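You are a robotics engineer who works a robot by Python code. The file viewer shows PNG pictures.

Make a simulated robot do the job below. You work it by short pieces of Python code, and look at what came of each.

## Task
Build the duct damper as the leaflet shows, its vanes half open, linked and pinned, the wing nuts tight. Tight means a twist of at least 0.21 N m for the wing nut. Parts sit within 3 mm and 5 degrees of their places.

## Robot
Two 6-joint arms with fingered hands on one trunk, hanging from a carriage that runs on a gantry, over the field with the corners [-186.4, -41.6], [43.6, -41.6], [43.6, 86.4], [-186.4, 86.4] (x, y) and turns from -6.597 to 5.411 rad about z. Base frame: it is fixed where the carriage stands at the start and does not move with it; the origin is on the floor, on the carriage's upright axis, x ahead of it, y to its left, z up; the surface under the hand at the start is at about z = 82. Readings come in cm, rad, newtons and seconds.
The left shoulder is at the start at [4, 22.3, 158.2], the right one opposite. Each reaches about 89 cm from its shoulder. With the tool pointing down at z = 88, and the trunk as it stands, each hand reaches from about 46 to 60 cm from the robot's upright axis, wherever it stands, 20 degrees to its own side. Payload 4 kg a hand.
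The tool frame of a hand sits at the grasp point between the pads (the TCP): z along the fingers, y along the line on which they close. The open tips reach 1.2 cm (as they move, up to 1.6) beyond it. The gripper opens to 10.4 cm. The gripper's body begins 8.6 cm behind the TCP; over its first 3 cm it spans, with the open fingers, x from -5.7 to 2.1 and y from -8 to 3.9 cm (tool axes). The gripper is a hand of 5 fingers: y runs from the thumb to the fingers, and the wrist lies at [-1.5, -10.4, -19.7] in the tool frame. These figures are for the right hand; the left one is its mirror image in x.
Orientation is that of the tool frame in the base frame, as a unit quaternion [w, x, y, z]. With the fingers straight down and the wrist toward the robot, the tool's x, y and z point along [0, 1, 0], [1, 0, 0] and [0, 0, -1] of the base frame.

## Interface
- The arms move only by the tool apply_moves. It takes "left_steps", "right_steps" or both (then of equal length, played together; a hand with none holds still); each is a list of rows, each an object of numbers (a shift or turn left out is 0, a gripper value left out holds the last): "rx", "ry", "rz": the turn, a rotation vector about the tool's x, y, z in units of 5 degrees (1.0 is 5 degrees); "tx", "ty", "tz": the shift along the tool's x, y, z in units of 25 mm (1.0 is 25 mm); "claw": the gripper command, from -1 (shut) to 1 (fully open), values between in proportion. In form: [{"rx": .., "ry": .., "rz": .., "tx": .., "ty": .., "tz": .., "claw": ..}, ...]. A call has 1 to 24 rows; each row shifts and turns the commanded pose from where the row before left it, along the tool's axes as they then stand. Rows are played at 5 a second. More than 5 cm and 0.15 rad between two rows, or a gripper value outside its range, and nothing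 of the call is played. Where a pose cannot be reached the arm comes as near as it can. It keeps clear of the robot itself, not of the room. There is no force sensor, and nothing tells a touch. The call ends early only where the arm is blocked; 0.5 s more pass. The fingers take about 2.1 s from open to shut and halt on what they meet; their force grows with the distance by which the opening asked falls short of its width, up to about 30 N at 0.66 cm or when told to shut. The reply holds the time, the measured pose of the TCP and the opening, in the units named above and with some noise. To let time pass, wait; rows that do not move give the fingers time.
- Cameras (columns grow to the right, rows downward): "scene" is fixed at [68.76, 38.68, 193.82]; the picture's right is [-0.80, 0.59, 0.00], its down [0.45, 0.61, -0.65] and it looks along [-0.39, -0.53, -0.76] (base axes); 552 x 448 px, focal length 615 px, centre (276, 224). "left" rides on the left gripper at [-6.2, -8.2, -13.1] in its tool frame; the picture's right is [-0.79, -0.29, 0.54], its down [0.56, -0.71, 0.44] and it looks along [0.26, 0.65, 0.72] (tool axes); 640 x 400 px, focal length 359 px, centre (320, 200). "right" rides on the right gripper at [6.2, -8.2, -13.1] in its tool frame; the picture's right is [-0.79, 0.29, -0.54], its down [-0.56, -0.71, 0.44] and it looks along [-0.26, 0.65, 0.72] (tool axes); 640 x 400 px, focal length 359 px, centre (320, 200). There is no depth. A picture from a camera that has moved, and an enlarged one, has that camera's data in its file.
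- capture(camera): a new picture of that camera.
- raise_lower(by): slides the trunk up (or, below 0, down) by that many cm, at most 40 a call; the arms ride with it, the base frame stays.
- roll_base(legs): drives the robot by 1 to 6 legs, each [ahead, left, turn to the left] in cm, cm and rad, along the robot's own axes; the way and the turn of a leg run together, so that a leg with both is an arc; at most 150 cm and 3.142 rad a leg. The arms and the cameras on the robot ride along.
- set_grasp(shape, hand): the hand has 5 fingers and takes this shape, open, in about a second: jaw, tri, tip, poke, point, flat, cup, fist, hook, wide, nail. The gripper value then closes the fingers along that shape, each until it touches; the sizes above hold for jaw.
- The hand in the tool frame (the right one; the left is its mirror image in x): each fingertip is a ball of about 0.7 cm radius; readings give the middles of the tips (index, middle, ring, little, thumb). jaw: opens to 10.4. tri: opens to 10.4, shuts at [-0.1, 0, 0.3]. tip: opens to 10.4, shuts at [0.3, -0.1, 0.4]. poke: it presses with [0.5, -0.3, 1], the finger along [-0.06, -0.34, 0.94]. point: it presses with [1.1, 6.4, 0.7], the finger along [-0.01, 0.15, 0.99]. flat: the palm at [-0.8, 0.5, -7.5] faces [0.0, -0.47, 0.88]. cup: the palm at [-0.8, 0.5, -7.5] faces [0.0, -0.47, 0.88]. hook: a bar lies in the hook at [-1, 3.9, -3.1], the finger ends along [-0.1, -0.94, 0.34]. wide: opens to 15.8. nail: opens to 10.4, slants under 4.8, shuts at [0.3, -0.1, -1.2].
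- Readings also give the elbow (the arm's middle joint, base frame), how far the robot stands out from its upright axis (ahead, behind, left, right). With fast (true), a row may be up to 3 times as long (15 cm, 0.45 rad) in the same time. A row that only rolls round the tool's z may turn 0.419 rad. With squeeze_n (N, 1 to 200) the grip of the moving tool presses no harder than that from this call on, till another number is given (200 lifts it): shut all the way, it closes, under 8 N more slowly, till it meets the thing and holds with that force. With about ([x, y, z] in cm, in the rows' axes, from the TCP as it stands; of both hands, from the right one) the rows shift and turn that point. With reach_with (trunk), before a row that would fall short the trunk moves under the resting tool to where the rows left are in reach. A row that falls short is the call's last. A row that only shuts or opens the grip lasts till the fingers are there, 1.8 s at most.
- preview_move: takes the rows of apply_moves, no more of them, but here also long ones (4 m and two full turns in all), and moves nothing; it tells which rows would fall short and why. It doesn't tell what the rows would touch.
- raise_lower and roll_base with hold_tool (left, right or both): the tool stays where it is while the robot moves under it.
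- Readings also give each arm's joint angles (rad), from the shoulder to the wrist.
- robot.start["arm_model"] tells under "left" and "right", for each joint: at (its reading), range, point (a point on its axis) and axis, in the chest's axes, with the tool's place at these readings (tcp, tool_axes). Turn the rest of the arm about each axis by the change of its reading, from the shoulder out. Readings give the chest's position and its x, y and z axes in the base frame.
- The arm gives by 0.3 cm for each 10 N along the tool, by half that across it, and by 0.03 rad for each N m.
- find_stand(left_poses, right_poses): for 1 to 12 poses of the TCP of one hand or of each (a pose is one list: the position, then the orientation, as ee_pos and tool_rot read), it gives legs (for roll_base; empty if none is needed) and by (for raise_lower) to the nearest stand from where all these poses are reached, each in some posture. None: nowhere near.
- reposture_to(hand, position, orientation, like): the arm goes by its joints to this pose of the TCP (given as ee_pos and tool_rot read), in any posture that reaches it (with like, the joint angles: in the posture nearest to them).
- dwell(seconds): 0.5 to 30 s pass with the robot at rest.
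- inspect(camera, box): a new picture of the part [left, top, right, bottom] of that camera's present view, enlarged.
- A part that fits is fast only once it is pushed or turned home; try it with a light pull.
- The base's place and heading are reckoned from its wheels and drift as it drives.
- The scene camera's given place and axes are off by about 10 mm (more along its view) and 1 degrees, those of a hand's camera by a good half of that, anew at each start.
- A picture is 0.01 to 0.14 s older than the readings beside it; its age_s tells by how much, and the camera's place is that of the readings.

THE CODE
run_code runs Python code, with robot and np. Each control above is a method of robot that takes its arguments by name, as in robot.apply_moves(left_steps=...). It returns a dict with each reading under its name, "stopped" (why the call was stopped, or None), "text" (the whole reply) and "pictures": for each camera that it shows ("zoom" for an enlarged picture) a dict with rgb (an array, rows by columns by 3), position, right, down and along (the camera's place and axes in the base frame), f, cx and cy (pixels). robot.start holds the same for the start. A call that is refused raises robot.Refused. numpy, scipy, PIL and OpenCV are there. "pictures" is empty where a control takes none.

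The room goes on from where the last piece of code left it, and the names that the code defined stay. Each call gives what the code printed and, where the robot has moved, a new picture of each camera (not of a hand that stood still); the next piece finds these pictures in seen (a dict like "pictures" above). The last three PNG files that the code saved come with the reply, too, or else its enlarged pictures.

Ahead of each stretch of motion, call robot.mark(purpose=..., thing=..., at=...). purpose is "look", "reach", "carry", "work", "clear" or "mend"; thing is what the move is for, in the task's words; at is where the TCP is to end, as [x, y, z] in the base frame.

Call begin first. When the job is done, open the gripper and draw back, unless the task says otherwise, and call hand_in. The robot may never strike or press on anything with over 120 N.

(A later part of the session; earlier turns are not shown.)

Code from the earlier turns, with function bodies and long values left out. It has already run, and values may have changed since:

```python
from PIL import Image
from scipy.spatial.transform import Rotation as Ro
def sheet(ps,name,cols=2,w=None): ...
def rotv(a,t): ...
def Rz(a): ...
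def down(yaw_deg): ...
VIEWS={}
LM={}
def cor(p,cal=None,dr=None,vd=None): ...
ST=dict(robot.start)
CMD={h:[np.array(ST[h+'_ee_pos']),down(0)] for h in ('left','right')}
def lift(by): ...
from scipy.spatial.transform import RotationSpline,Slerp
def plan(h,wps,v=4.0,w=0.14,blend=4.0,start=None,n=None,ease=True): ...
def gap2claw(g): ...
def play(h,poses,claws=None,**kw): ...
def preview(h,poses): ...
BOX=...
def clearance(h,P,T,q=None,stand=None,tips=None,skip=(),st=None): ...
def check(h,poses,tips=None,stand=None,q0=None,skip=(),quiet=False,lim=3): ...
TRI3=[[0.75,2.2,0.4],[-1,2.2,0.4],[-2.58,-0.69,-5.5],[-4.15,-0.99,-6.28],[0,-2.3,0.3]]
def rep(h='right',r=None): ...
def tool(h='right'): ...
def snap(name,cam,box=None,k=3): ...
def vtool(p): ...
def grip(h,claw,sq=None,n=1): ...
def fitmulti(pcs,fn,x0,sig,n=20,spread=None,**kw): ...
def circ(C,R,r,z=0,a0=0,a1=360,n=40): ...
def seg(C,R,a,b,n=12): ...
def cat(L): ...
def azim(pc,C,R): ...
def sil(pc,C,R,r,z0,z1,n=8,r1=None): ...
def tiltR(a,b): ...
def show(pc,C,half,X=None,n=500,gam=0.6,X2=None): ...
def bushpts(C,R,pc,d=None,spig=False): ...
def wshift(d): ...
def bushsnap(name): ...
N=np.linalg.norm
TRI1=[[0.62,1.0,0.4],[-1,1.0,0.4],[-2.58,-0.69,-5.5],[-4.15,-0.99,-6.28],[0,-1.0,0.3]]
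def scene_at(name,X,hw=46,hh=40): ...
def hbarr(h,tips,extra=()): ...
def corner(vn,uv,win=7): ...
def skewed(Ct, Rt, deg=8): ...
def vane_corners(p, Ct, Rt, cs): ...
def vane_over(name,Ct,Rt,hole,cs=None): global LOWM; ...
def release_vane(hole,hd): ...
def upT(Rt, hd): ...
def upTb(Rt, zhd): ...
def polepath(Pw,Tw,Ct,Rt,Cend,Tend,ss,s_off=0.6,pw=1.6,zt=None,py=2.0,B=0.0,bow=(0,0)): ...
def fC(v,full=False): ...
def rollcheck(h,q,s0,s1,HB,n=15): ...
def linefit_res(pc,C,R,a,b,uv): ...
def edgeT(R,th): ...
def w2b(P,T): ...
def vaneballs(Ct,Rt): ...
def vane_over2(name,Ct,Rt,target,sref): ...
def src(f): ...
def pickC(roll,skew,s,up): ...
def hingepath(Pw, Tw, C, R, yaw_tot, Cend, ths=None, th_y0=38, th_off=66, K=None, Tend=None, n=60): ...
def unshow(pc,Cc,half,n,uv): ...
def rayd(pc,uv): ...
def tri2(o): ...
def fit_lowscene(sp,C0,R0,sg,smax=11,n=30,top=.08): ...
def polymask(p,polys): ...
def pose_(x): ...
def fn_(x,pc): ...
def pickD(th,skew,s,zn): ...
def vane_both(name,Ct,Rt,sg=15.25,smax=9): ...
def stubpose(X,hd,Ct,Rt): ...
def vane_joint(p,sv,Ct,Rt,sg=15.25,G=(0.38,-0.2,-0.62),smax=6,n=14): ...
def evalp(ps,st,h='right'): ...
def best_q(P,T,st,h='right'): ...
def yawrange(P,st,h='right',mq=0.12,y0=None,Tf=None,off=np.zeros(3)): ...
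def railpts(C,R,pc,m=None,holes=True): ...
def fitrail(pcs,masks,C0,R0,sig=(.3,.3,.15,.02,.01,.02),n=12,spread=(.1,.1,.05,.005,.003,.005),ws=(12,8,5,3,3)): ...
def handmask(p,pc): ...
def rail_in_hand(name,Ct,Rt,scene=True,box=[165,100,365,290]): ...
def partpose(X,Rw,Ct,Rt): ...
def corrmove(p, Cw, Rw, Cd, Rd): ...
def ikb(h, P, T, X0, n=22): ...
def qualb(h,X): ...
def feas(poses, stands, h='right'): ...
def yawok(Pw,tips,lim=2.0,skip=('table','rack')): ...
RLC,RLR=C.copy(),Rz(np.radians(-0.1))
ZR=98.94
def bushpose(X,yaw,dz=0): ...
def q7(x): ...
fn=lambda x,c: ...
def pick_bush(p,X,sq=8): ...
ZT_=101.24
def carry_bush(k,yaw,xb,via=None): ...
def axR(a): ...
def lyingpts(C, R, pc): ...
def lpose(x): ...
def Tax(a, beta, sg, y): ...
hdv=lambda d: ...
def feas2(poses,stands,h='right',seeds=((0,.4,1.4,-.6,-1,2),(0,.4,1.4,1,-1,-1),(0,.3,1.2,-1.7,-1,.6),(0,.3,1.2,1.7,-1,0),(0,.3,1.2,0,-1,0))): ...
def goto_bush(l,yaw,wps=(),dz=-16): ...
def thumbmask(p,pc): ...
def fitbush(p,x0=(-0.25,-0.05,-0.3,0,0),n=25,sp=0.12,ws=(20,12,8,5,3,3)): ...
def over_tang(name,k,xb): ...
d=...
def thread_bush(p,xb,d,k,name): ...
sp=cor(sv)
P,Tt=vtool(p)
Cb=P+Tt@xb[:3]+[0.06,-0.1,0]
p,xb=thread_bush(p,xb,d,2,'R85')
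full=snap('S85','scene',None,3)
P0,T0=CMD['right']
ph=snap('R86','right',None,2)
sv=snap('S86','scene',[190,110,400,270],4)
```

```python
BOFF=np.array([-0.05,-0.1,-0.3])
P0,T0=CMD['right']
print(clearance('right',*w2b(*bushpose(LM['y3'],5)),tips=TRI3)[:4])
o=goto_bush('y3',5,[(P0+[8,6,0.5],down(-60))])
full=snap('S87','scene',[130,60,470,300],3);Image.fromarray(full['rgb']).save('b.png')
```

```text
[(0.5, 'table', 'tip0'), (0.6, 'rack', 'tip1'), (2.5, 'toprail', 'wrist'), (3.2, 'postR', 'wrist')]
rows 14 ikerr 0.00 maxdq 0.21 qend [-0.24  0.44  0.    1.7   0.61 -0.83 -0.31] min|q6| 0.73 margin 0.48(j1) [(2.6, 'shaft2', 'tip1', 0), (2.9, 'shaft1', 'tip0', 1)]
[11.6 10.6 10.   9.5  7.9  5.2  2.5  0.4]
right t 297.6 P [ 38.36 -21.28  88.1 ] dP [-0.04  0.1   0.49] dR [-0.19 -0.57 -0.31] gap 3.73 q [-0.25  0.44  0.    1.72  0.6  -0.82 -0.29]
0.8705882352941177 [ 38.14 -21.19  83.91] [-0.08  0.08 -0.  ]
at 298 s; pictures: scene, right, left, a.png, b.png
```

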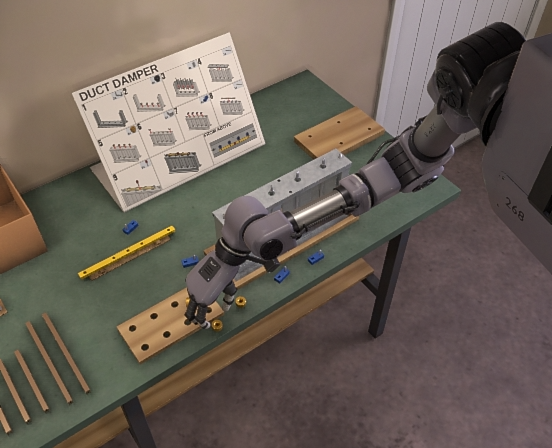

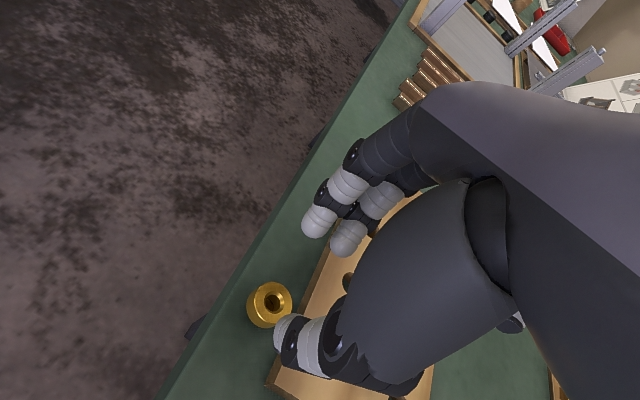

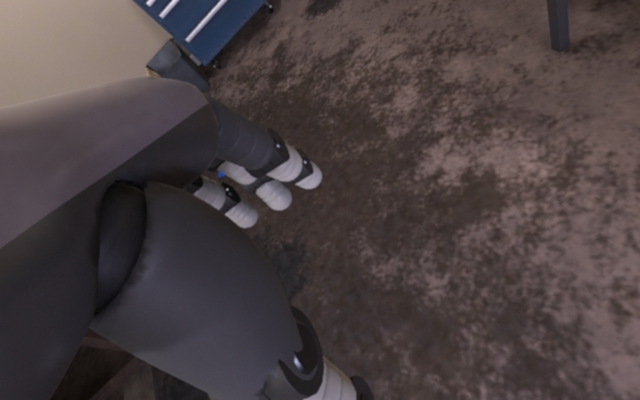

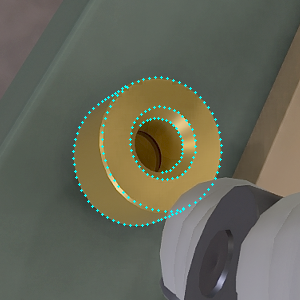

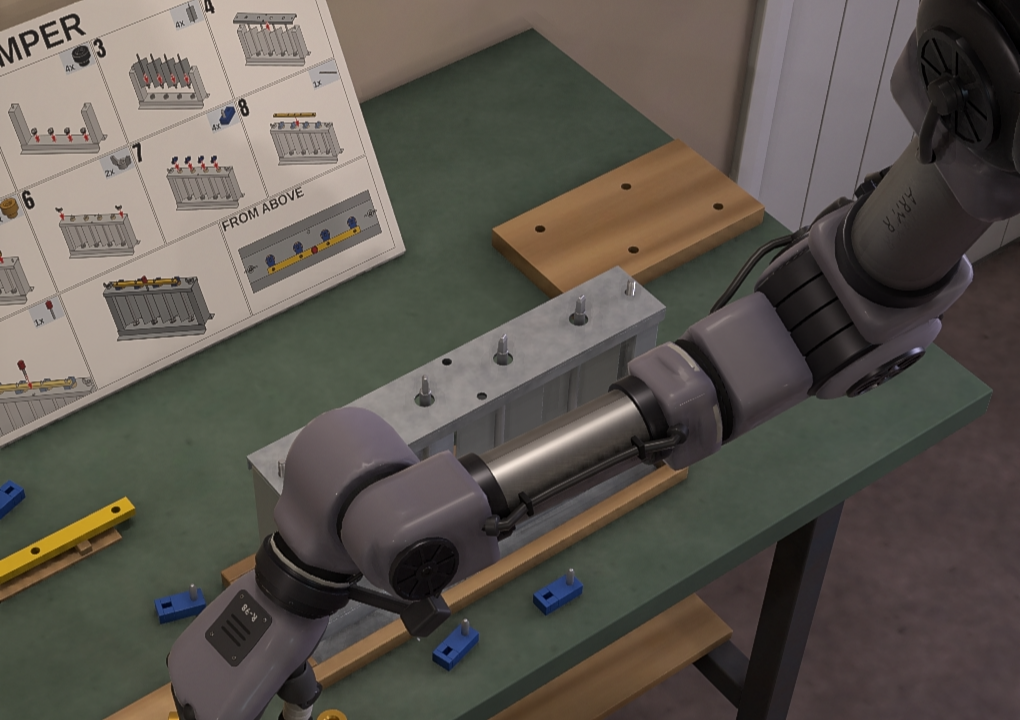

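```python
p,x,q=o
pick_bush(p,x,sq=7)
p=bushsnap('R88');xb0,tip,im0=fitbush(p,x0=(-0.15,0,-0.3,0,0),n=15)
robot.mark(purpose='carry',thing='brass bush',at=[15.6,-33.4,101.5])
lift(16);rep();print(ST['right_fingertips'])
p=bushsnap('R89');xb,tip,im=fitbush(p,x0=xb0,n=10,sp=0.06);sheet([im0,im],'a.png')
```

```text
right t 300.4 P [ 38.44 -21.21  83.58] dP [0.09 0.19 0.47] dR [-0.2  -0.54 -0.32] gap 1.59 q [-0.2   0.38  0.    1.55  0.63 -0.74 -0.42]
[[0.71, 1.33, 0.33], [-1.01, 1.27, 0.4], [-2.63, -0.7, -5.7], [-4.22, -0.99, -6.23], [0.0, -1.68, 0.31]]
bush in tool [-0.18  0.06 -0.36] tilt [1.6  2.93] q 0.70 sd [0.01 0.02 0.03] [0.38 0.29] tip [-0.09  0.01  1.53]
right t 302.9 P [ 38.49 -21.21  99.5 ] dP [0.14 0.18 0.38] dR [-0.09 -0.59 -0.26] gap 1.38 q [-0.2   0.38  0.    1.55  0.63 -0.74 -0.42]
[[0.7, 1.34, 0.4], [-1.01, 1.27, 0.4], [-2.73, -0.36, -6.61], [-4.26, -0.7, -7.09], [-0.05, -1.63, 0.35]]
bush in tool [-0.17  0.11 -0.31] tilt [3.29 0.94] q 0.77 sd [0.01 0.02 0.03] [0.37 0.28] tip [-0.14  0.    1.59]
at 303 s; pictures: scene, right, left, a.png
```

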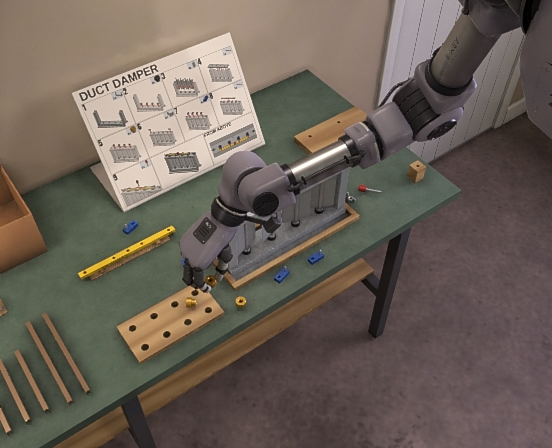

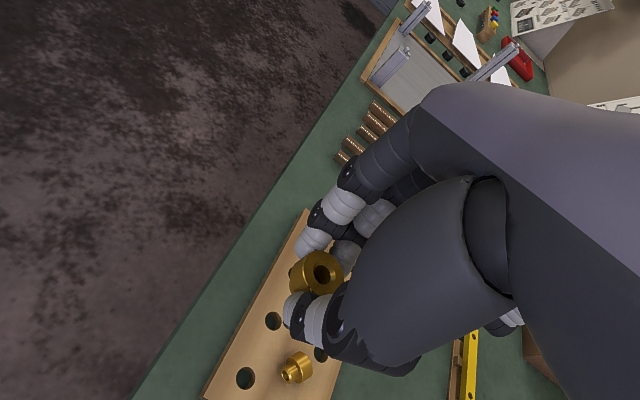

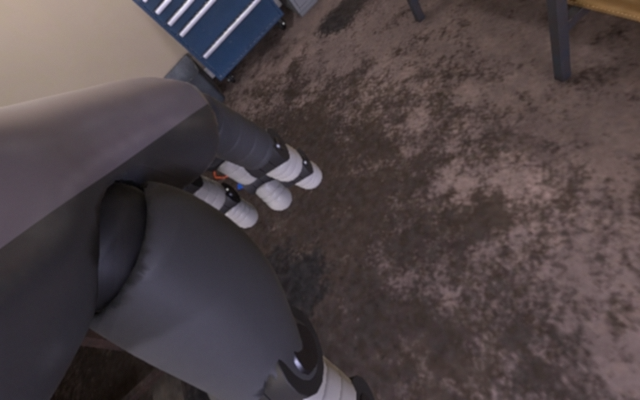

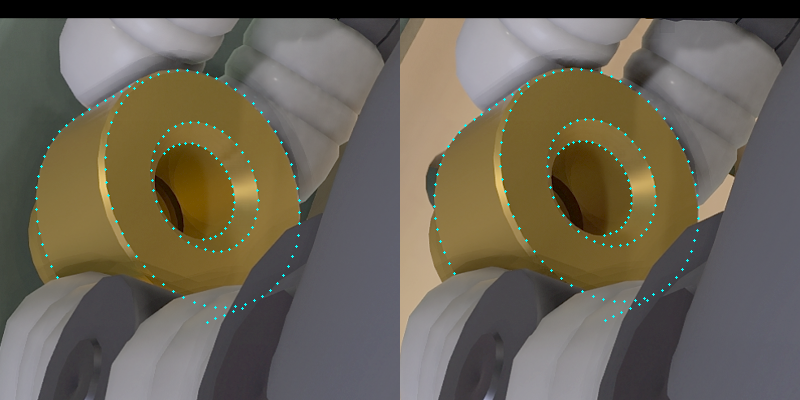

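```python
sv=snap('S89','scene',[225,195,317,270],6);Image.fromarray(sv['rgb']).save('a.png')
ph=snap('R89b','right',[230,300,380,400],6);Image.fromarray(ph['rgb']).save('b.png')
```

```text
at 303 s; pictures: a.png, b.png
```

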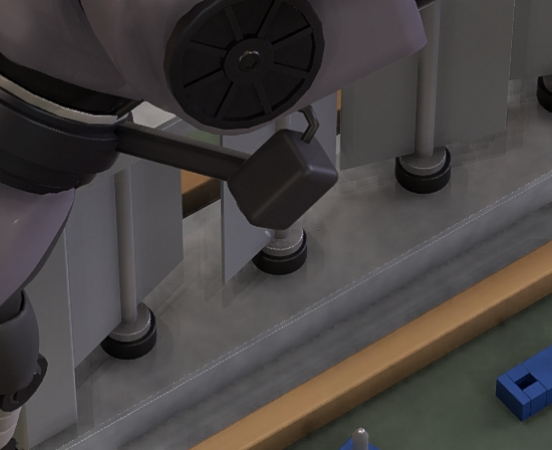

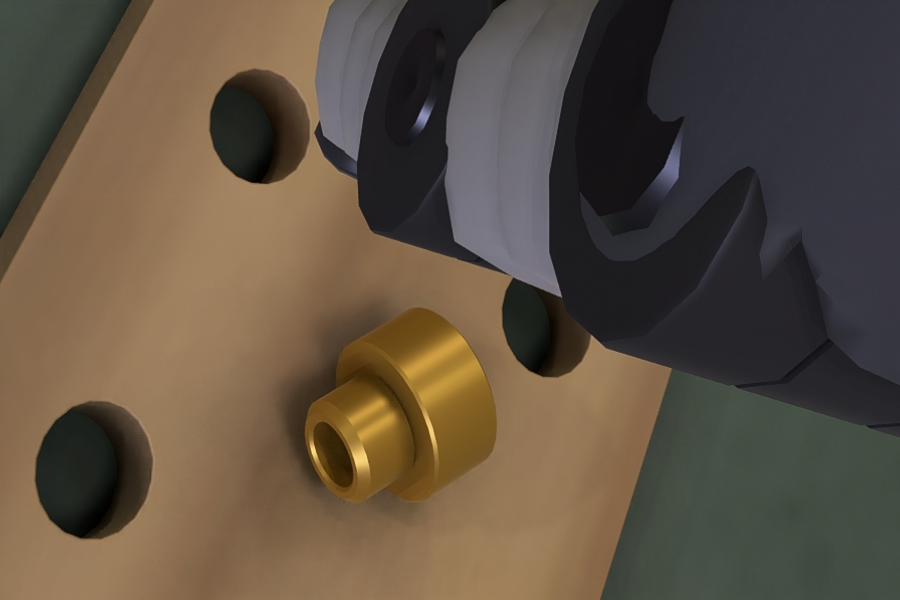

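```python
def tangpts(X,hd,pc,lean=(0,0)):
    # X: centre of the tang's tip; hd: heading of its long side (rad)
    R=Rz(hd);a=azim(pc,X,R);L=sil(pc,X,R,0.37,-2.25,-1.47,8)+[circ(X,R,0.36,-1.43,a-100,a+100,14)]
    hx,hy,tx,ty=TG
    for sx in (-1,1):
        for sy in (-1,1):
            d=R.T@(pc['position']-X)
            if sx*d[0]>0 or sy*d[1]>0: L+=[seg(X,R,[sx*hx,sy*hy,-1.38],[sx*hx,sy*hy,-0.32],7),seg(X,R,[sx*hx,sy*hy,-0.3],[sx*tx,sy*ty,0],2)]
    L+=[seg(X,R,[-tx,s*ty,0],[tx,s*ty,0],3) for s in (-1,1)]
    return cat(L)
TG=[0.31,0.19,0.18,0.065];TANG={}
def fittang(k,pcs,offs,hd0,masks=None,sig=.12):
    X0=np.r_[LM['u%d'%k][:2],ZT_]
    def fn(x,c):
        i=[j for j,a in enumerate(pcs) if a is c][0];return tangpts(X0+np.r_[x[:2],0]+offs[i],x[2],c)
    x,q,sd=fitmulti(pcs,fn,[0,0,np.radians(hd0)],[sig,sig,.15],n=20,spread=[.07,.07,.06],masks=masks,gmin=0.006,ws=(6,4,3,2.5))
    TANG[k]=(X0+np.r_[x[:2],0],np.degrees(x[2]));print('tang',k,'q %.2f'%q,x[:2],'hd %.1f'%np.degrees(x[2]),sd[:2])
    return [show(c,X0+o-[0,0,1],1.8,fn(x,c)[0],260) for c,o in zip(pcs,offs)]
pc=cor(VIEWS['R78']);sp=cor(VIEWS['S78'])
C,R,q,x,sd=fitrail([pc],[handmask(VIEWS['R78'],pc)],RLC,RLR,sig=(.4,.4,.06,.002,.002,.004),n=16,spread=(.15,.15,0,0,0,0));print(q,x)
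ims=fittang(4,[pc,sp],[x[:3],np.zeros(3)],20)+fittang(3,[pc],[x[:3]],27)+fittang(2,[sp],[np.zeros(3)],60)+fittang(1,[sp],[np.zeros(3)],63)
sheet(ims,'a.png',cols=5)
```

```text
0.34536082474226804 [-0.04  0.04  0.06  0.   -0.    0.  ]
tang 4 q 0.81 [-0.    0.09] hd 19.2 [0.01 0.01]
tang 3 q 0.79 [0.09 0.03] hd 22.3 [0.01 0.01]
tang 2 q 0.84 [-0.08 -0.03] hd 58.3 [0.02 0.03]
tang 1 q 0.90 [-0.03 -0.01] hd 61.3 [0.02 0.03]
at 303 s; pictures: a.png
```

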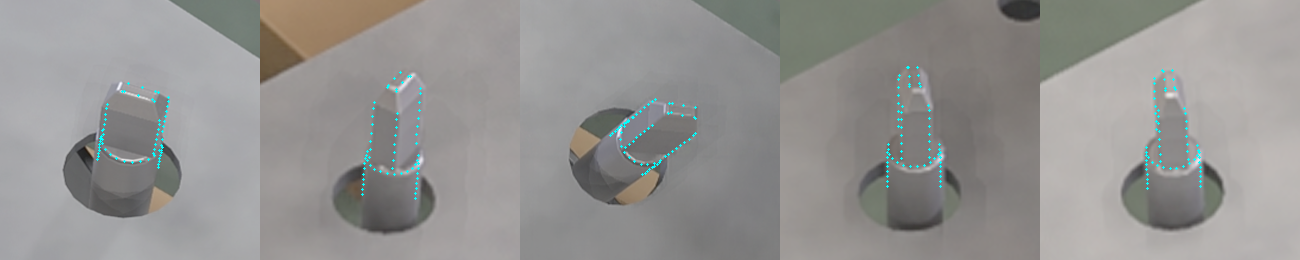

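```python
F_=np.diag([1,-1,-1.])
def plumb(yaw,xb):
    T=down(yaw);a=T@tiltR(*xb[3:])@[0,0,1];ax=np.cross(a,[0,0,-1.]);return (rotv(ax,np.arcsin(N(ax))) if N(ax)>1e-6 else np.eye(3))@T
def carry_bush(k,yaw,xb,via=None,corr=(0,0,-0.1)):
    X=np.r_[TANG[k][0][:2],ZT_+0.55+1.9];T=plumb(yaw,xb);P_=X-T@xb[:3]+corr;hov=w2b(P_,T)
    P0,T0=CMD['right'];d=(P0-hov[0])*[1,1,0];L=N(d);d/=L
    wp=[(hov[0]+d*min(9,L*0.6)+[0,0,1.5],Slerp([0,1],Ro.from_matrix([T0,hov[1]]))(0.8).as_matrix()),(hov[0]+d*1.5+[0,0,0.9],hov[1]),hov]
    if via is not None: wp=via+wp
    pl=plan('right',wp,blend=3);check('right',pl,tips=TRI1,lim=3);txt=preview('right',pl)
    if not txt.startswith('every'): print(txt);return False
    play('right',pl);rep();return True
def over_tang(name,k,xb):
    p=snap(name,'right',[0,60,460,400],4);pc=cor(p);P,Tt=vtool(p)
    xb,tip,im=fitbush(p,x0=xb,n=8,sp=0.06)
    C,R,q,x,sd=fitrail([pc],[handmask(p,pc)],RLC,RLR,sig=(.4,.4,.06,.002,.002,.002),n=16,spread=(.15,.15,0,0,0,0))
    off=C+R@RLR.T@(LM['u%d'%k]-RLC)-LM['u%d'%k];print('rail q %.2f'%q,off,np.degrees(x[3:]))
    Cb=P+Tt@xb[:3]-off;Rb=Tt@tiltR(*xb[3:])@F_
    sv=scene_at(name+'s',LM['u%d'%k]+[0,0,3],46,38);sp=cor(sv)
    fn=lambda y,c:bushpts(Cb+y,Rb,c);y,q2,sd=fitmulti([sp],fn,np.zeros(3),[.15,.15,.02],n=12,spread=[.08,.08,0],ws=(6,4,3,2.5),gmin=0.012)
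    tipw=Cb-Rb[:,2]*1.9;d1=TANG[k][0]-tipw;d2=d1-y
    print('hand: tip to tang',d1,' scene q %.2f'%q2,d2,'axis',Rb[:,2].round(3).tolist())
    X=np.r_[fn(y,sp)[0],circ(Cb+y,Rb,0.58,-1.9)[0]]
    sheet([show(pc,LM['u%d'%k]+off+[1.5,0,1],4.5,railpts(C,R,pc)[0],450),show(sp,LM['u%d'%k]+[0,0,3],2.8,X,450,X2=tangpts(TANG[k][0],np.radians(TANG[k][1]),sp)[0])],'a.png');return p,xb,d1,d2,Rb
P0,T0=CMD['right']
if carry_bush(2,-90,xb,via=[(P0+[-3,-2,4.3],down(-15))],corr=(0.18,-0.33,-0.1)): p,xb,d1,d2,Rb=over_tang('R90',2,xb)
```

```text
rows 14 ikerr 0.00 maxdq 0.24 qend [-0.64  0.54  0.    1.7  -0.3  -1.12  1.84] min|q6| 0.73 margin 0.51(j1) [(0.9, 'shaft2', 'tip4', 13), (2.7, 'shaft1', 'tip0', 10)]
right t 306.1 P [ 15.79 -33.63 103.43] dP [-0.14  0.18  0.15] dR [ 0.02 -0.33 -0.45] gap 1.43 q [-0.65  0.54  0.    1.71 -0.3  -1.12  1.85]
bush in tool [-0.15  0.01 -0.36] tilt [2.39 0.2 ] q 0.76 sd [0.02 0.03 0.04] [0.55 0.44] tip [-0.14 -0.07  1.54]
rail q 0.27 [-0.09  0.07  0.03] [-0.01  0.06  0.19]
hand: tip to tang [-0.13  0.15 -0.62]  scene q 0.66 [-0.07  0.12 -0.62] axis [0.007, 0.015, 1.0]
at 306 s; pictures: scene, right, a.png
```

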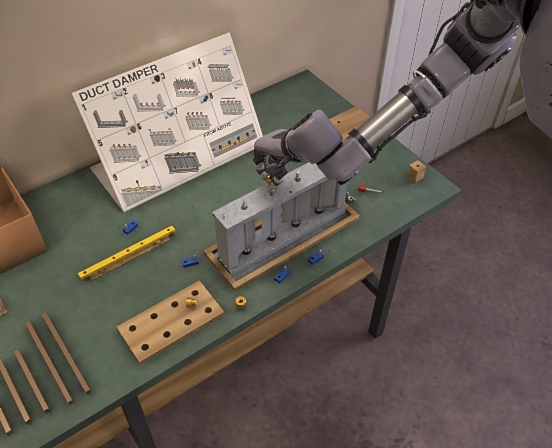

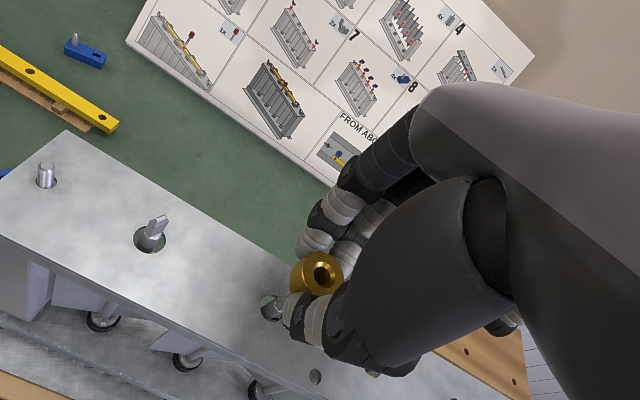

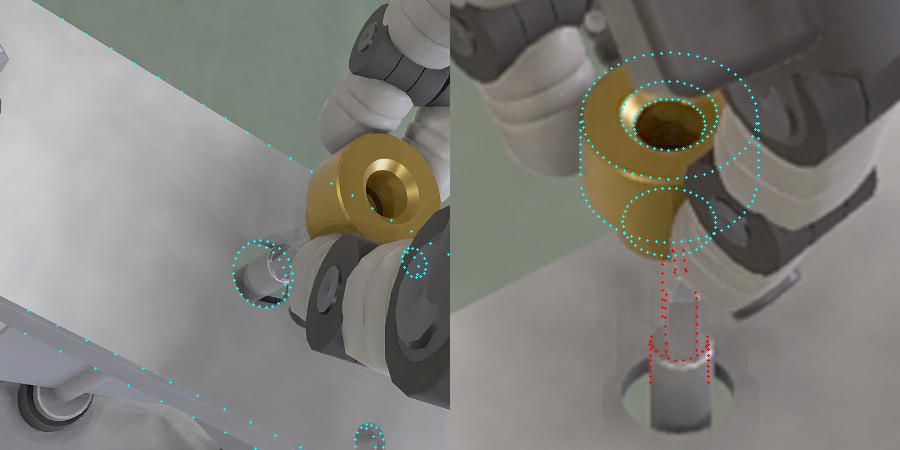

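```python
TANG[2]=(TANG[2][0]+[0.04,0.04,-0.02],TANG[2][1])
def nudge(d,n=2):
    P0,T0=CMD['right'];dd=wshift(d)
    play('right',[(P0+[dd[0],dd[1],dd[2]*(i+1)/n],T0) for i in range(n)])
nudge([-0.06,0.17,-0.5]);rep()
p,xb,d1,d2,Rb=over_tang('R91',2,xb)
```

```text
right t 306.9 P [ 15.73 -33.32 102.89] dP [-0.14  0.32  0.11] dR [-0.   -0.25 -0.38] gap 1.43 q [-0.64  0.52  0.    1.7  -0.32 -1.11  1.85]
bush in tool [-0.15  0.02 -0.36] tilt [ 2.62 -0.22] q 0.75 sd [0.02 0.03 0.04] [0.57 0.47] tip [-0.16 -0.07  1.54]
rail q 0.26 [-0.08  0.19 -0.04] [-0.03  0.13  0.09]
hand: tip to tang [-0.01  0.   -0.17]  scene q 0.61 [ 0.05 -0.04 -0.17] axis [0.016, 0.012, 1.0]
at 307 s; pictures: scene, right, a.png
```

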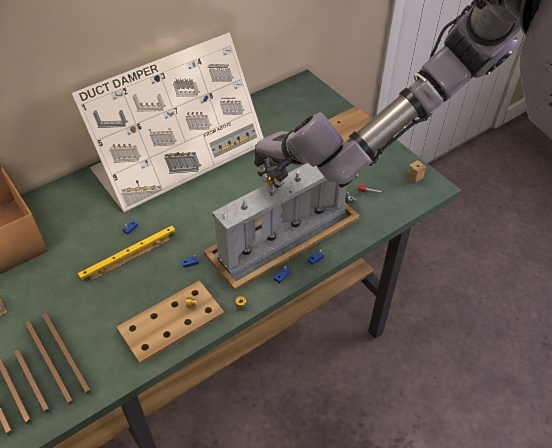

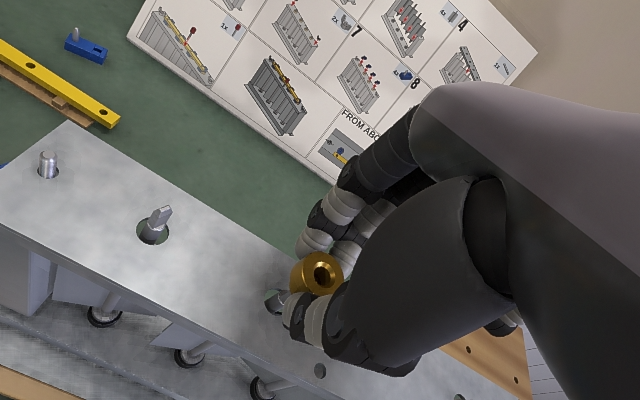

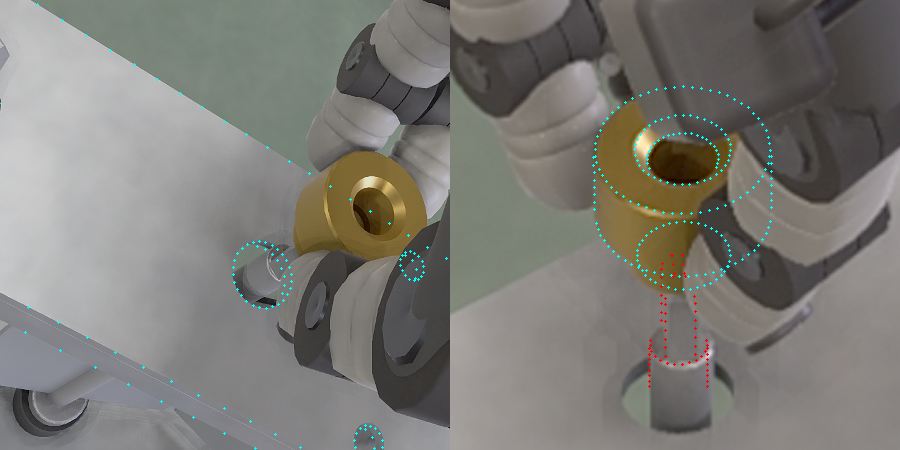

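```python
def bush_state(name,k,xb):
    p=snap(name,'right',[150,150,420,400],4);pc=cor(p);P,Tt=vtool(p)
    xb,tip,im=fitbush(p,x0=xb,n=8,sp=0.06);print('bush top rel hole',P+Tt@xb[:3]-LM['u%d'%k],ST['right_fingertips'][0],ST['right_fingertips'][4])
    sv=scene_at(name+'s',LM['u%d'%k]+[0,0,1],46,38);sheet([im,show(cor(sv),LM['u%d'%k]+[0,0,1.5],3,None,400)],'a.png');return p,xb
nudge([0.02,-0.02,-0.9],3);rep()
p,xb=bush_state('R92',2,xb)
```

```text
right t 307.9 P [ 15.82 -33.34 102.18] dP [-0.07  0.31  0.31] dR [-0.03 -0.29 -0.39] gap 1.43 q [-0.62  0.5   0.    1.66 -0.33 -1.09  1.84]
bush in tool [-0.15  0.03 -0.34] tilt [ 2.23 -0.15] q 0.76 sd [0.02 0.03 0.04] [0.55 0.43] tip [-0.16 -0.05  1.56]
bush top rel hole [-0.    0.19  3.58] [0.7, 1.34, 0.4] [0.0, -1.69, 0.26]
at 308 s; pictures: scene, right, a.png
```

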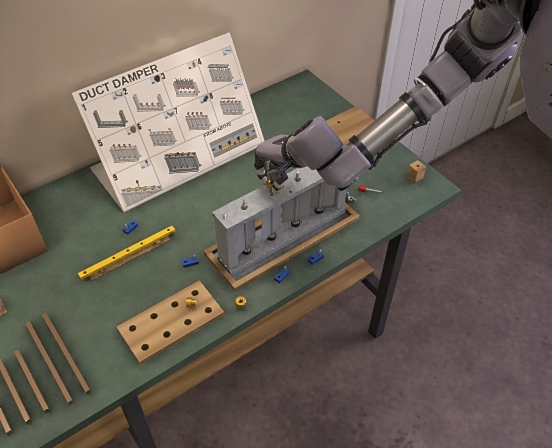

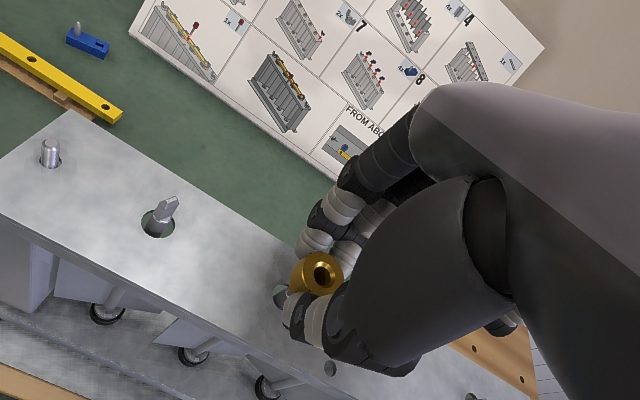

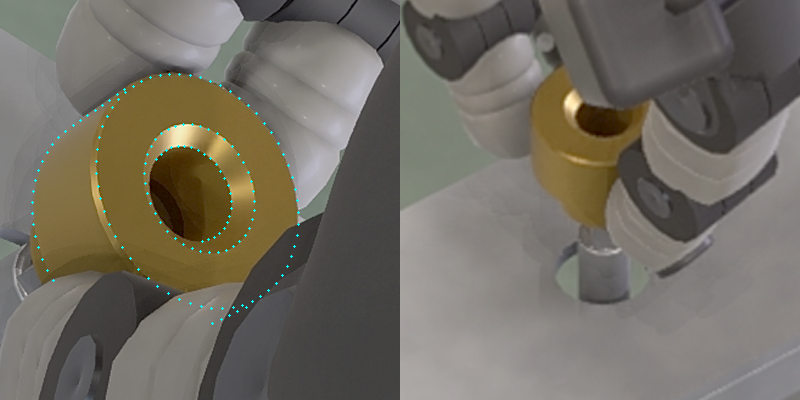

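```python
nudge([0.0,-0.02,-1.2],3);rep()
p,xb=bush_state('R93',2,xb)
```

```text
right t 308.8 P [ 15.8  -33.39 100.92] dP [-0.09  0.28  0.25] dR [ 0.02 -0.27 -0.34] gap 1.43 q [-0.6   0.48  0.    1.61 -0.36 -1.06  1.84]
bush in tool [-0.16  0.03 -0.33] tilt [2.25 0.18] q 0.76 sd [0.02 0.02 0.04] [0.55 0.41] tip [-0.15 -0.04  1.57]
bush top rel hole [-0.03  0.14  2.31] [0.7, 1.34, 0.4] [0.0, -1.69, 0.26]
at 309 s; pictures: scene, right, a.png
```

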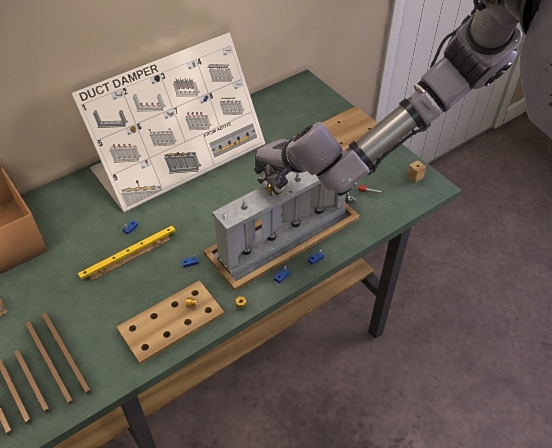

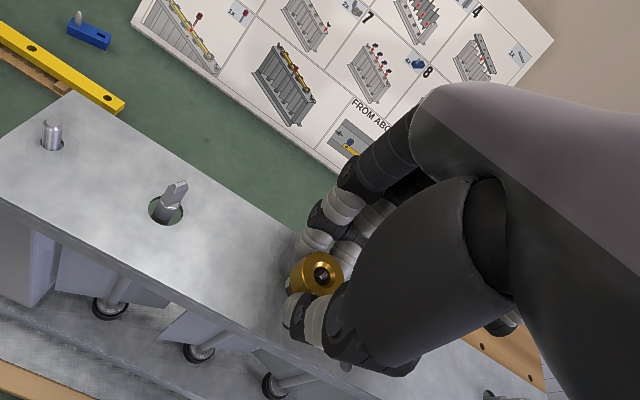

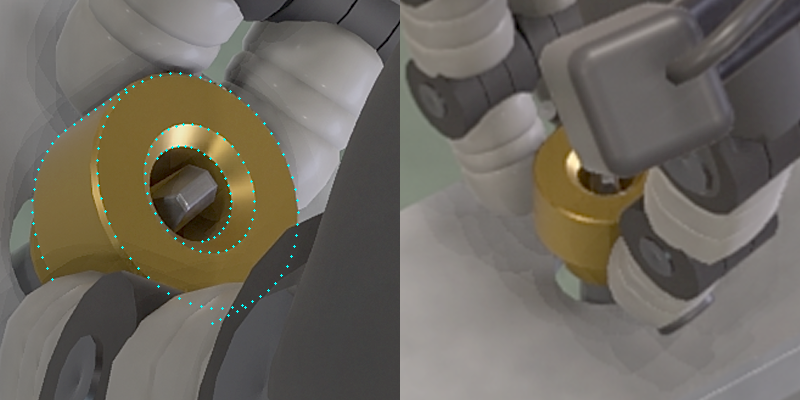

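```python
nudge([0.02,0.0,-0.64],2)
robot.mark(purpose='clear',thing='brass bush',at=[round(float(a),1) for a in CMD['right'][0]+[0,0,4]])
grip('right',gap2claw(3.4));rep()
def seated(name,k):
    p=snap(name,'right',[100,100,420,400],4);sv=scene_at(name+'s',LM['u%d'%k]+[0,0,1],46,38)
    C0=LM['u%d'%k]+[0,0,1.1];sp=cor(sv);pc=cor(p)
    fn=lambda x,c:bushpts(C0+(x[3:6] if c is pc else 0)+x[:3],np.eye(3),c)
    x,q,sd=fitmulti([pc,sp],fn,np.r_[0,0,0,-0.08,0.12,0],[.03,.03,.4,.08,.08,.05],n=20,spread=[0,0,.25,.05,.05,0],masks=[thumbmask(p,pc),None],gmin=0.01,ws=(10,6,4,3))
    print('q %.2f'%q,'bush rel seat',x[:3],'view',x[3:]);sheet([show(c,C0,2.2,fn(x,c)[0],400) for c in (pc,sp)],'a.png')
seated('R94',2)
```

```text
right t 311.0 P [ 15.83 -33.28 100.26] dP [-0.08  0.39  0.22] dR [-0.   -0.29 -0.38] gap 3.55 q [-0.58  0.47  0.    1.58 -0.37 -1.04  1.84]
q 0.76 bush rel seat [-0.06  0.01 -0.07] view [-0.03  0.1  -0.07]
at 311 s; pictures: scene, right, a.png
```

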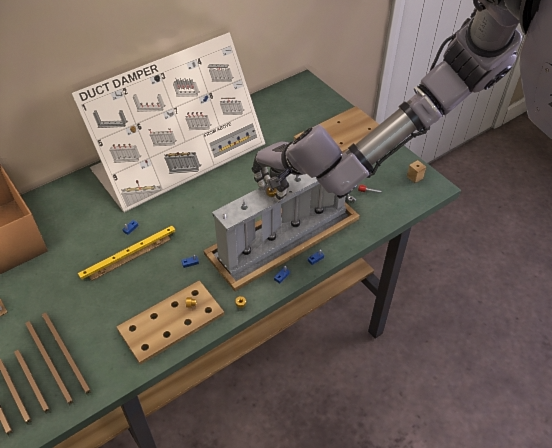

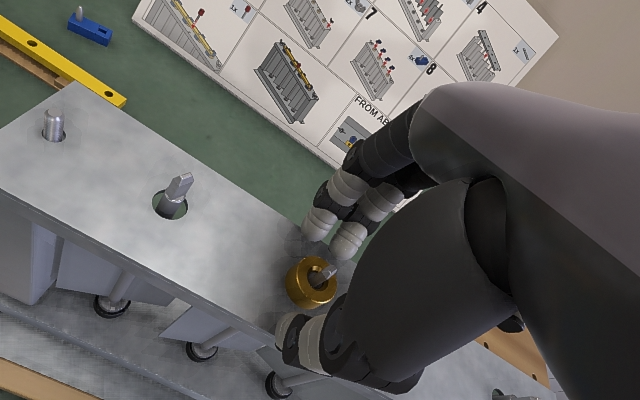

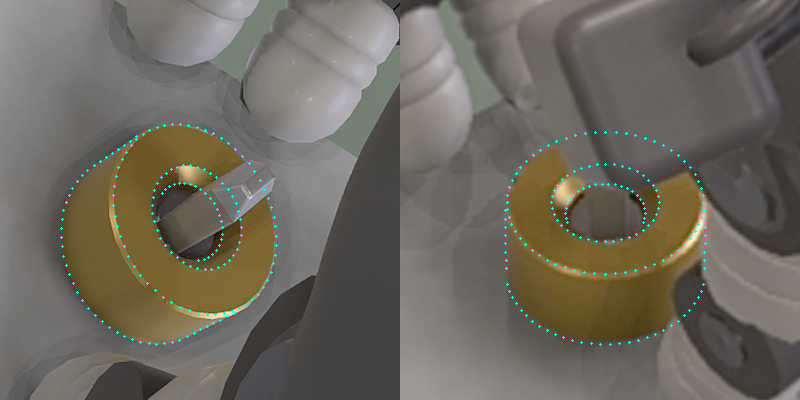

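```python
P0,T0=CMD['right'];BOX['bush2']=(LM['u2']-[1.1,1.1,0],LM['u2']+[1.1,1.1,1.1])
print(clearance('right',*w2b(*bushpose(LM['y4'],-85)),tips=TRI3)[:4])
play('right',plan('right',[(P0+[0,0,3.6],T0)],v=2.5,ease=False))
ph=snap('R95','right',None,2)
o=goto_bush('y4',-85,[(P0+[3,3,4.6],T0)])
```

```text
[(0.5, 'nest', 'tip1'), (0.5, 'table', 'tip0'), (2.3, 'rack', 'tip0'), (3.4, 'postR', 'f3')]
rows 7 ikerr 0.00 maxdq 0.08 qend [-0.26  0.14  0.    1.65 -0.52 -1.26  1.46] min|q6| 1.17 margin 0.53(j1) [(1.9, 'shaft2', 'tip1', 0), (2.8, 'shaft1', 'tip0', 1)]
[5.9 4.5 3.3 2.8 2.9 3.4 2.3 0.6]
right t 316.2 P [ 31.22 -23.29  88.14] dP [0.07 0.16 0.54] dR [ 0.32 -0.38 -0.44] gap 3.8 q [-0.26  0.13  0.    1.66 -0.52 -1.27  1.47]
0.8764705882352941 [ 30.91 -23.25  83.9 ] [-0.1  -0.04 -0.  ]
at 316 s; pictures: scene, right, left, a.png
```

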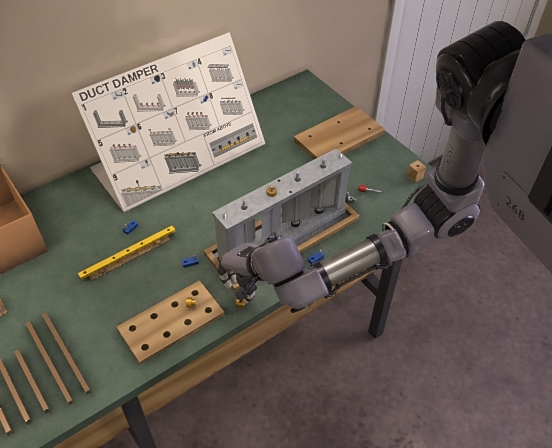

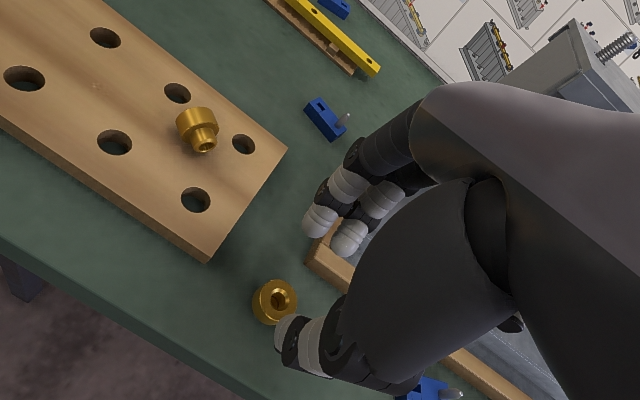

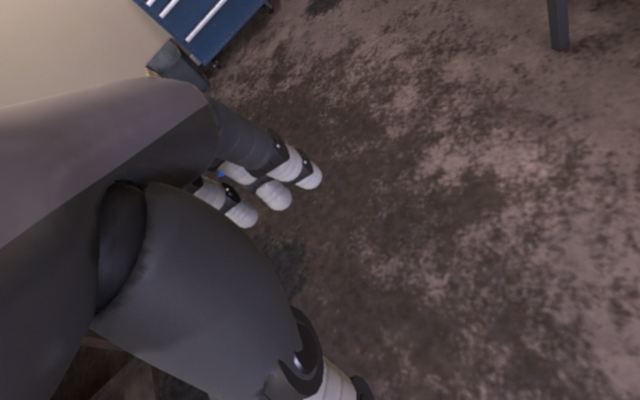

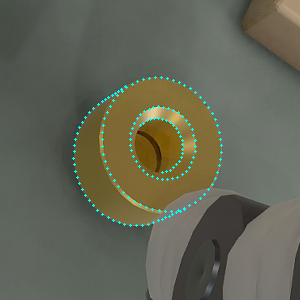

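```python
p,x,q=o
snap('R96b','right',[0,0,380,270],4)
pick_bush(p,x,sq=7)
p=bushsnap('R96');xb0,tip,im0=fitbush(p,x0=(-0.15,0,-0.3,0,0),n=15)
robot.mark(purpose='carry',thing='brass bush',at=[8.6,-33.4,100.3])
lift(16);rep()
p=bushsnap('R97');xb,tip,im=fitbush(p,x0=xb0,n=10,sp=0.06)
P0,T0=CMD['right']
if abs(xb[0])<0.3 and xb[2]<-0.15 and ST['right_finger_gap']>1.0:
    if carry_bush(3,-110,xb,via=[(P0+[-4,-1,4.5],T0)],corr=(0.15,-0.3,-0.1)): p,xb,d1,d2,Rb=over_tang('R98',3,xb)
else: sheet([im0,im],'a.png')
```

```text
right t 319.5 P [ 31.01 -23.45  83.48] dP [0.03 0.2  0.42] dR [ 0.28 -0.46 -0.4 ] gap 1.33 q [-0.23  0.12  0.    1.48 -0.56 -1.13  1.55]
[[0.71, 1.55, 0.33], [-0.96, 1.44, 0.46], [-2.65, -0.77, -6.14], [-4.23, -1.06, -6.57], [-0.11, -1.51, 0.32]]
bush in tool [ 0.07 -0.06 -0.82] tilt [ 1.35 -1.42] q 0.48 sd [0.02 0.02 0.04] [0.43 0.35] tip [ 0.02 -0.1   1.08]
right t 322.0 P [ 31.   -23.35  99.51] dP [0.02 0.3  0.44] dR [ 0.29 -0.53 -0.39] gap 1.33 q [-0.24  0.12  0.    1.49 -0.55 -1.14  1.54]
bush in tool [-0.08  0.21 -0.4 ] tilt [ 0.84 -2.18] q 0.67 sd [0.01 0.02 0.03] [0.4  0.31] tip [-0.15  0.18  1.5 ]
rows 9 ikerr 0.00 maxdq 0.14 qend [-0.78  0.61  0.    1.75 -0.16 -1.22  2.2 ] min|q6| 1.16 margin 0.38(j1) [(0.9, 'shaft3', 'tip1', 8), (2.4, 'shaft2', 'tip0', 5)]
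right t 324.2 P [  9.02 -33.2  103.45] dP [-0.04  0.43  0.26] dR [ 0.38 -0.43 -0.36] gap 1.33 q [-0.79  0.62  0.    1.77 -0.15 -1.22  2.22]
bush in tool [-0.14  0.23 -0.4 ] tilt [ 0.86 -0.57] q 0.78 sd [0.02 0.03 0.04] [0.55 0.43] tip [-0.16  0.21  1.5 ]
rail q 0.25 [-0.1   0.14  0.03] [-0.    0.04  0.12]
hand: tip to tang [-0.2   0.02 -0.68]  scene q 0.57 [-0.14  0.04 -0.68] axis [-0.034, 0.003, 0.999]
at 324 s; pictures: scene, right, left, a.png
```

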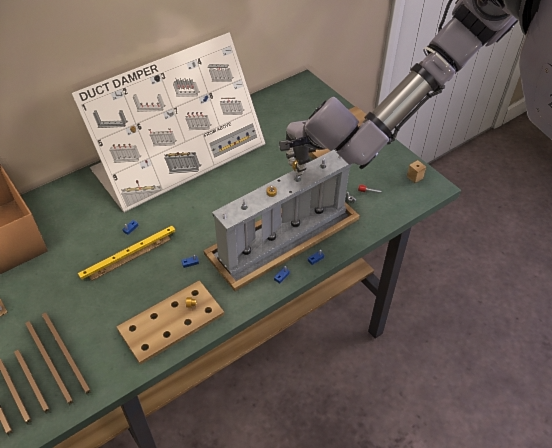

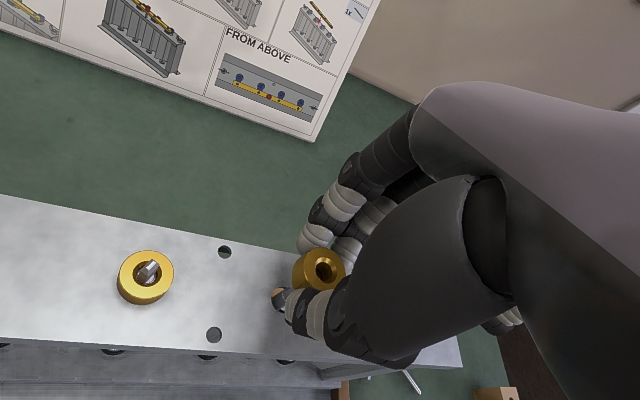

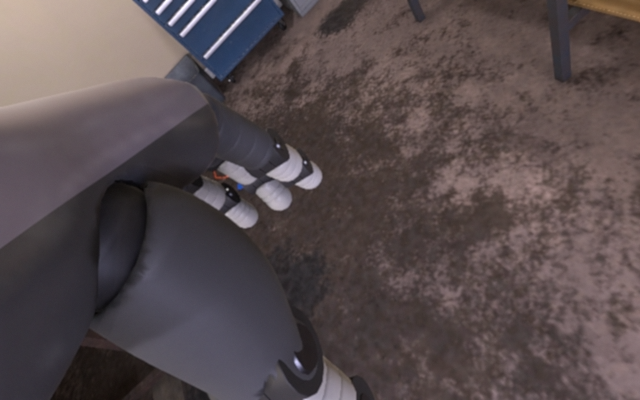

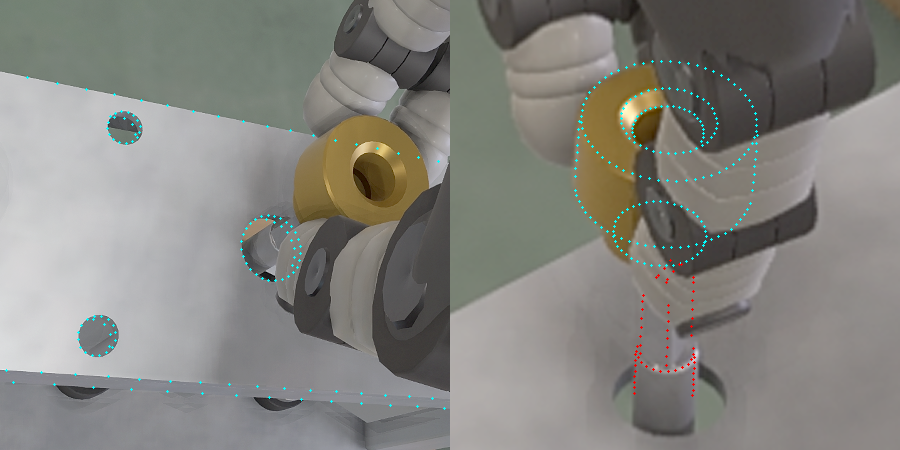

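```python
def align(p,xb,Rb,d,gain=1.0):
    P,Tt=vtool(p);tipw=P+Tt@xb[:3]-Rb[:,2]*1.9;ax=np.cross(Rb[:,2],[0,0,1.]);Q=rotv(ax,gain*np.arcsin(N(ax))) if N(ax)>1e-6 else np.eye(3)
    play('right',[corrmove(p,tipw,np.eye(3),tipw+np.r_[d[:2],d[2]*s],Q) for s in (0.5,1)]);rep()
align(p,xb,Rb,np.r_[0.5*(d1+d2)[:2]*0.9,d1[2]+0.17],0.8)
p,xb,d1,d2,Rb=over_tang('R99',3,xb)
```

```text
right t 325.0 P [  9.03 -33.24 102.92] dP [0.07 0.35 0.25] dR [ 0.12 -0.61 -0.23] gap 1.33 q [-0.76  0.59  0.    1.75 -0.17 -1.24  2.18]
bush in tool [-0.15  0.25 -0.38] tilt [ 0.78 -0.76] q 0.74 sd [0.02 0.02 0.04] [0.55 0.45] tip [-0.17  0.22  1.52]
rail q 0.24 [0.   0.07 0.02] [0.01 0.06 0.2 ]
hand: tip to tang [-0.05  0.01 -0.14]  scene q 0.61 [ 0.01  0.03 -0.14] axis [-0.007, 0.005, 1.0]
at 325 s; pictures: scene, right, a.png
```

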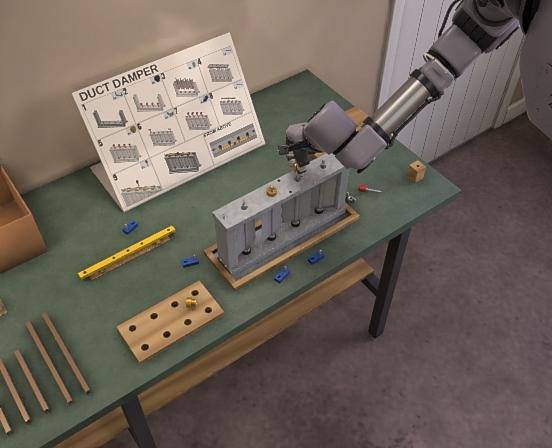

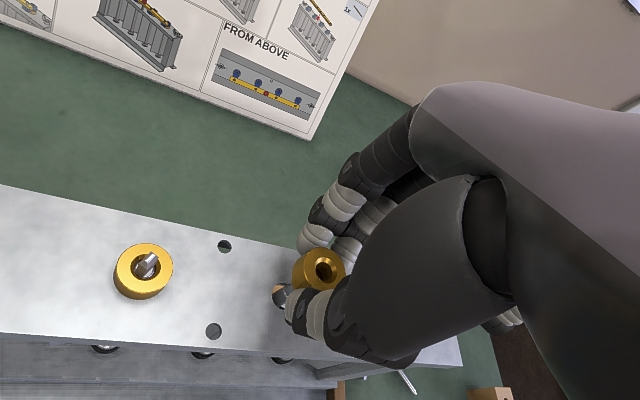

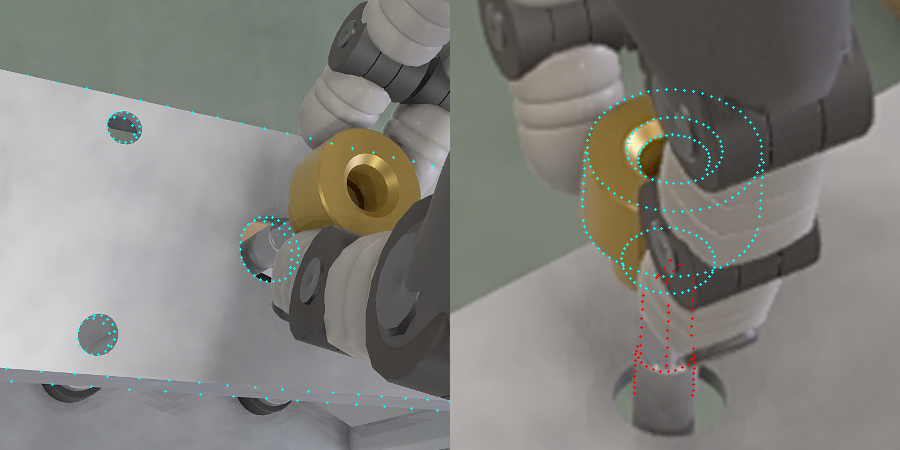

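```python
def thread(k,xb,d,nm,drift=(0,0)):
    z0=tool()[0][2];tot=z0-(ZR+1.25+0.07);done=0
    for i,(dz,n) in enumerate(((-d[2]+1.0,3),(-d[2]+1.85,2))):
        nudge([d[0] if i==0 else drift[0],d[1] if i==0 else drift[1],-(dz-done)],n);done=dz
        p,x2=bush_state(nm+'ab'[i],k,xb)
        if N(x2[:3]-xb[:3])>0.17 or ST['right_finger_gap']<1.0: print('moved in hand');return False
    nudge([0,0,-(tool()[0][2]-(ZR+1.25+0.07))],2)
    robot.mark(purpose='clear',thing='brass bush',at=[round(float(a),1) for a in CMD['right'][0]+[0,0,4]])
    grip('right',gap2claw(3.4));rep();seated(nm+'c',k);return True
thread(3,xb,np.r_[-0.03,0.01,d1[2]],'R100',drift=(-0.03,0))
```

```text
bush in tool [-0.13  0.22 -0.41] tilt [ 0.79 -0.67] q 0.78 sd [0.02 0.03 0.04] [0.57 0.44] tip [-0.15  0.2   1.49]
bush top rel hole [0.08 0.16 3.35] [0.71, 1.55, 0.33] [-0.11, -1.51, 0.32]
bush in tool [-0.13  0.23 -0.4 ] tilt [ 0.79 -0.56] q 0.79 sd [0.02 0.03 0.04] [0.59 0.46] tip [-0.15  0.21  1.5 ]
bush top rel hole [0.07 0.16 2.5 ] [0.71, 1.55, 0.33] [-0.11, -1.51, 0.32]
right t 329.1 P [  9.   -33.12 100.22] dP [0.1  0.47 0.31] dR [ 0.04 -0.72 -0.28] gap 3.29 q [-0.69  0.52  0.    1.64 -0.22 -1.17  2.15]
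q 0.38 bush rel seat [-0.   -0.01 -0.14] view [-0.06  0.1  -0.02]
at 329 s; pictures: scene, right, a.png
```

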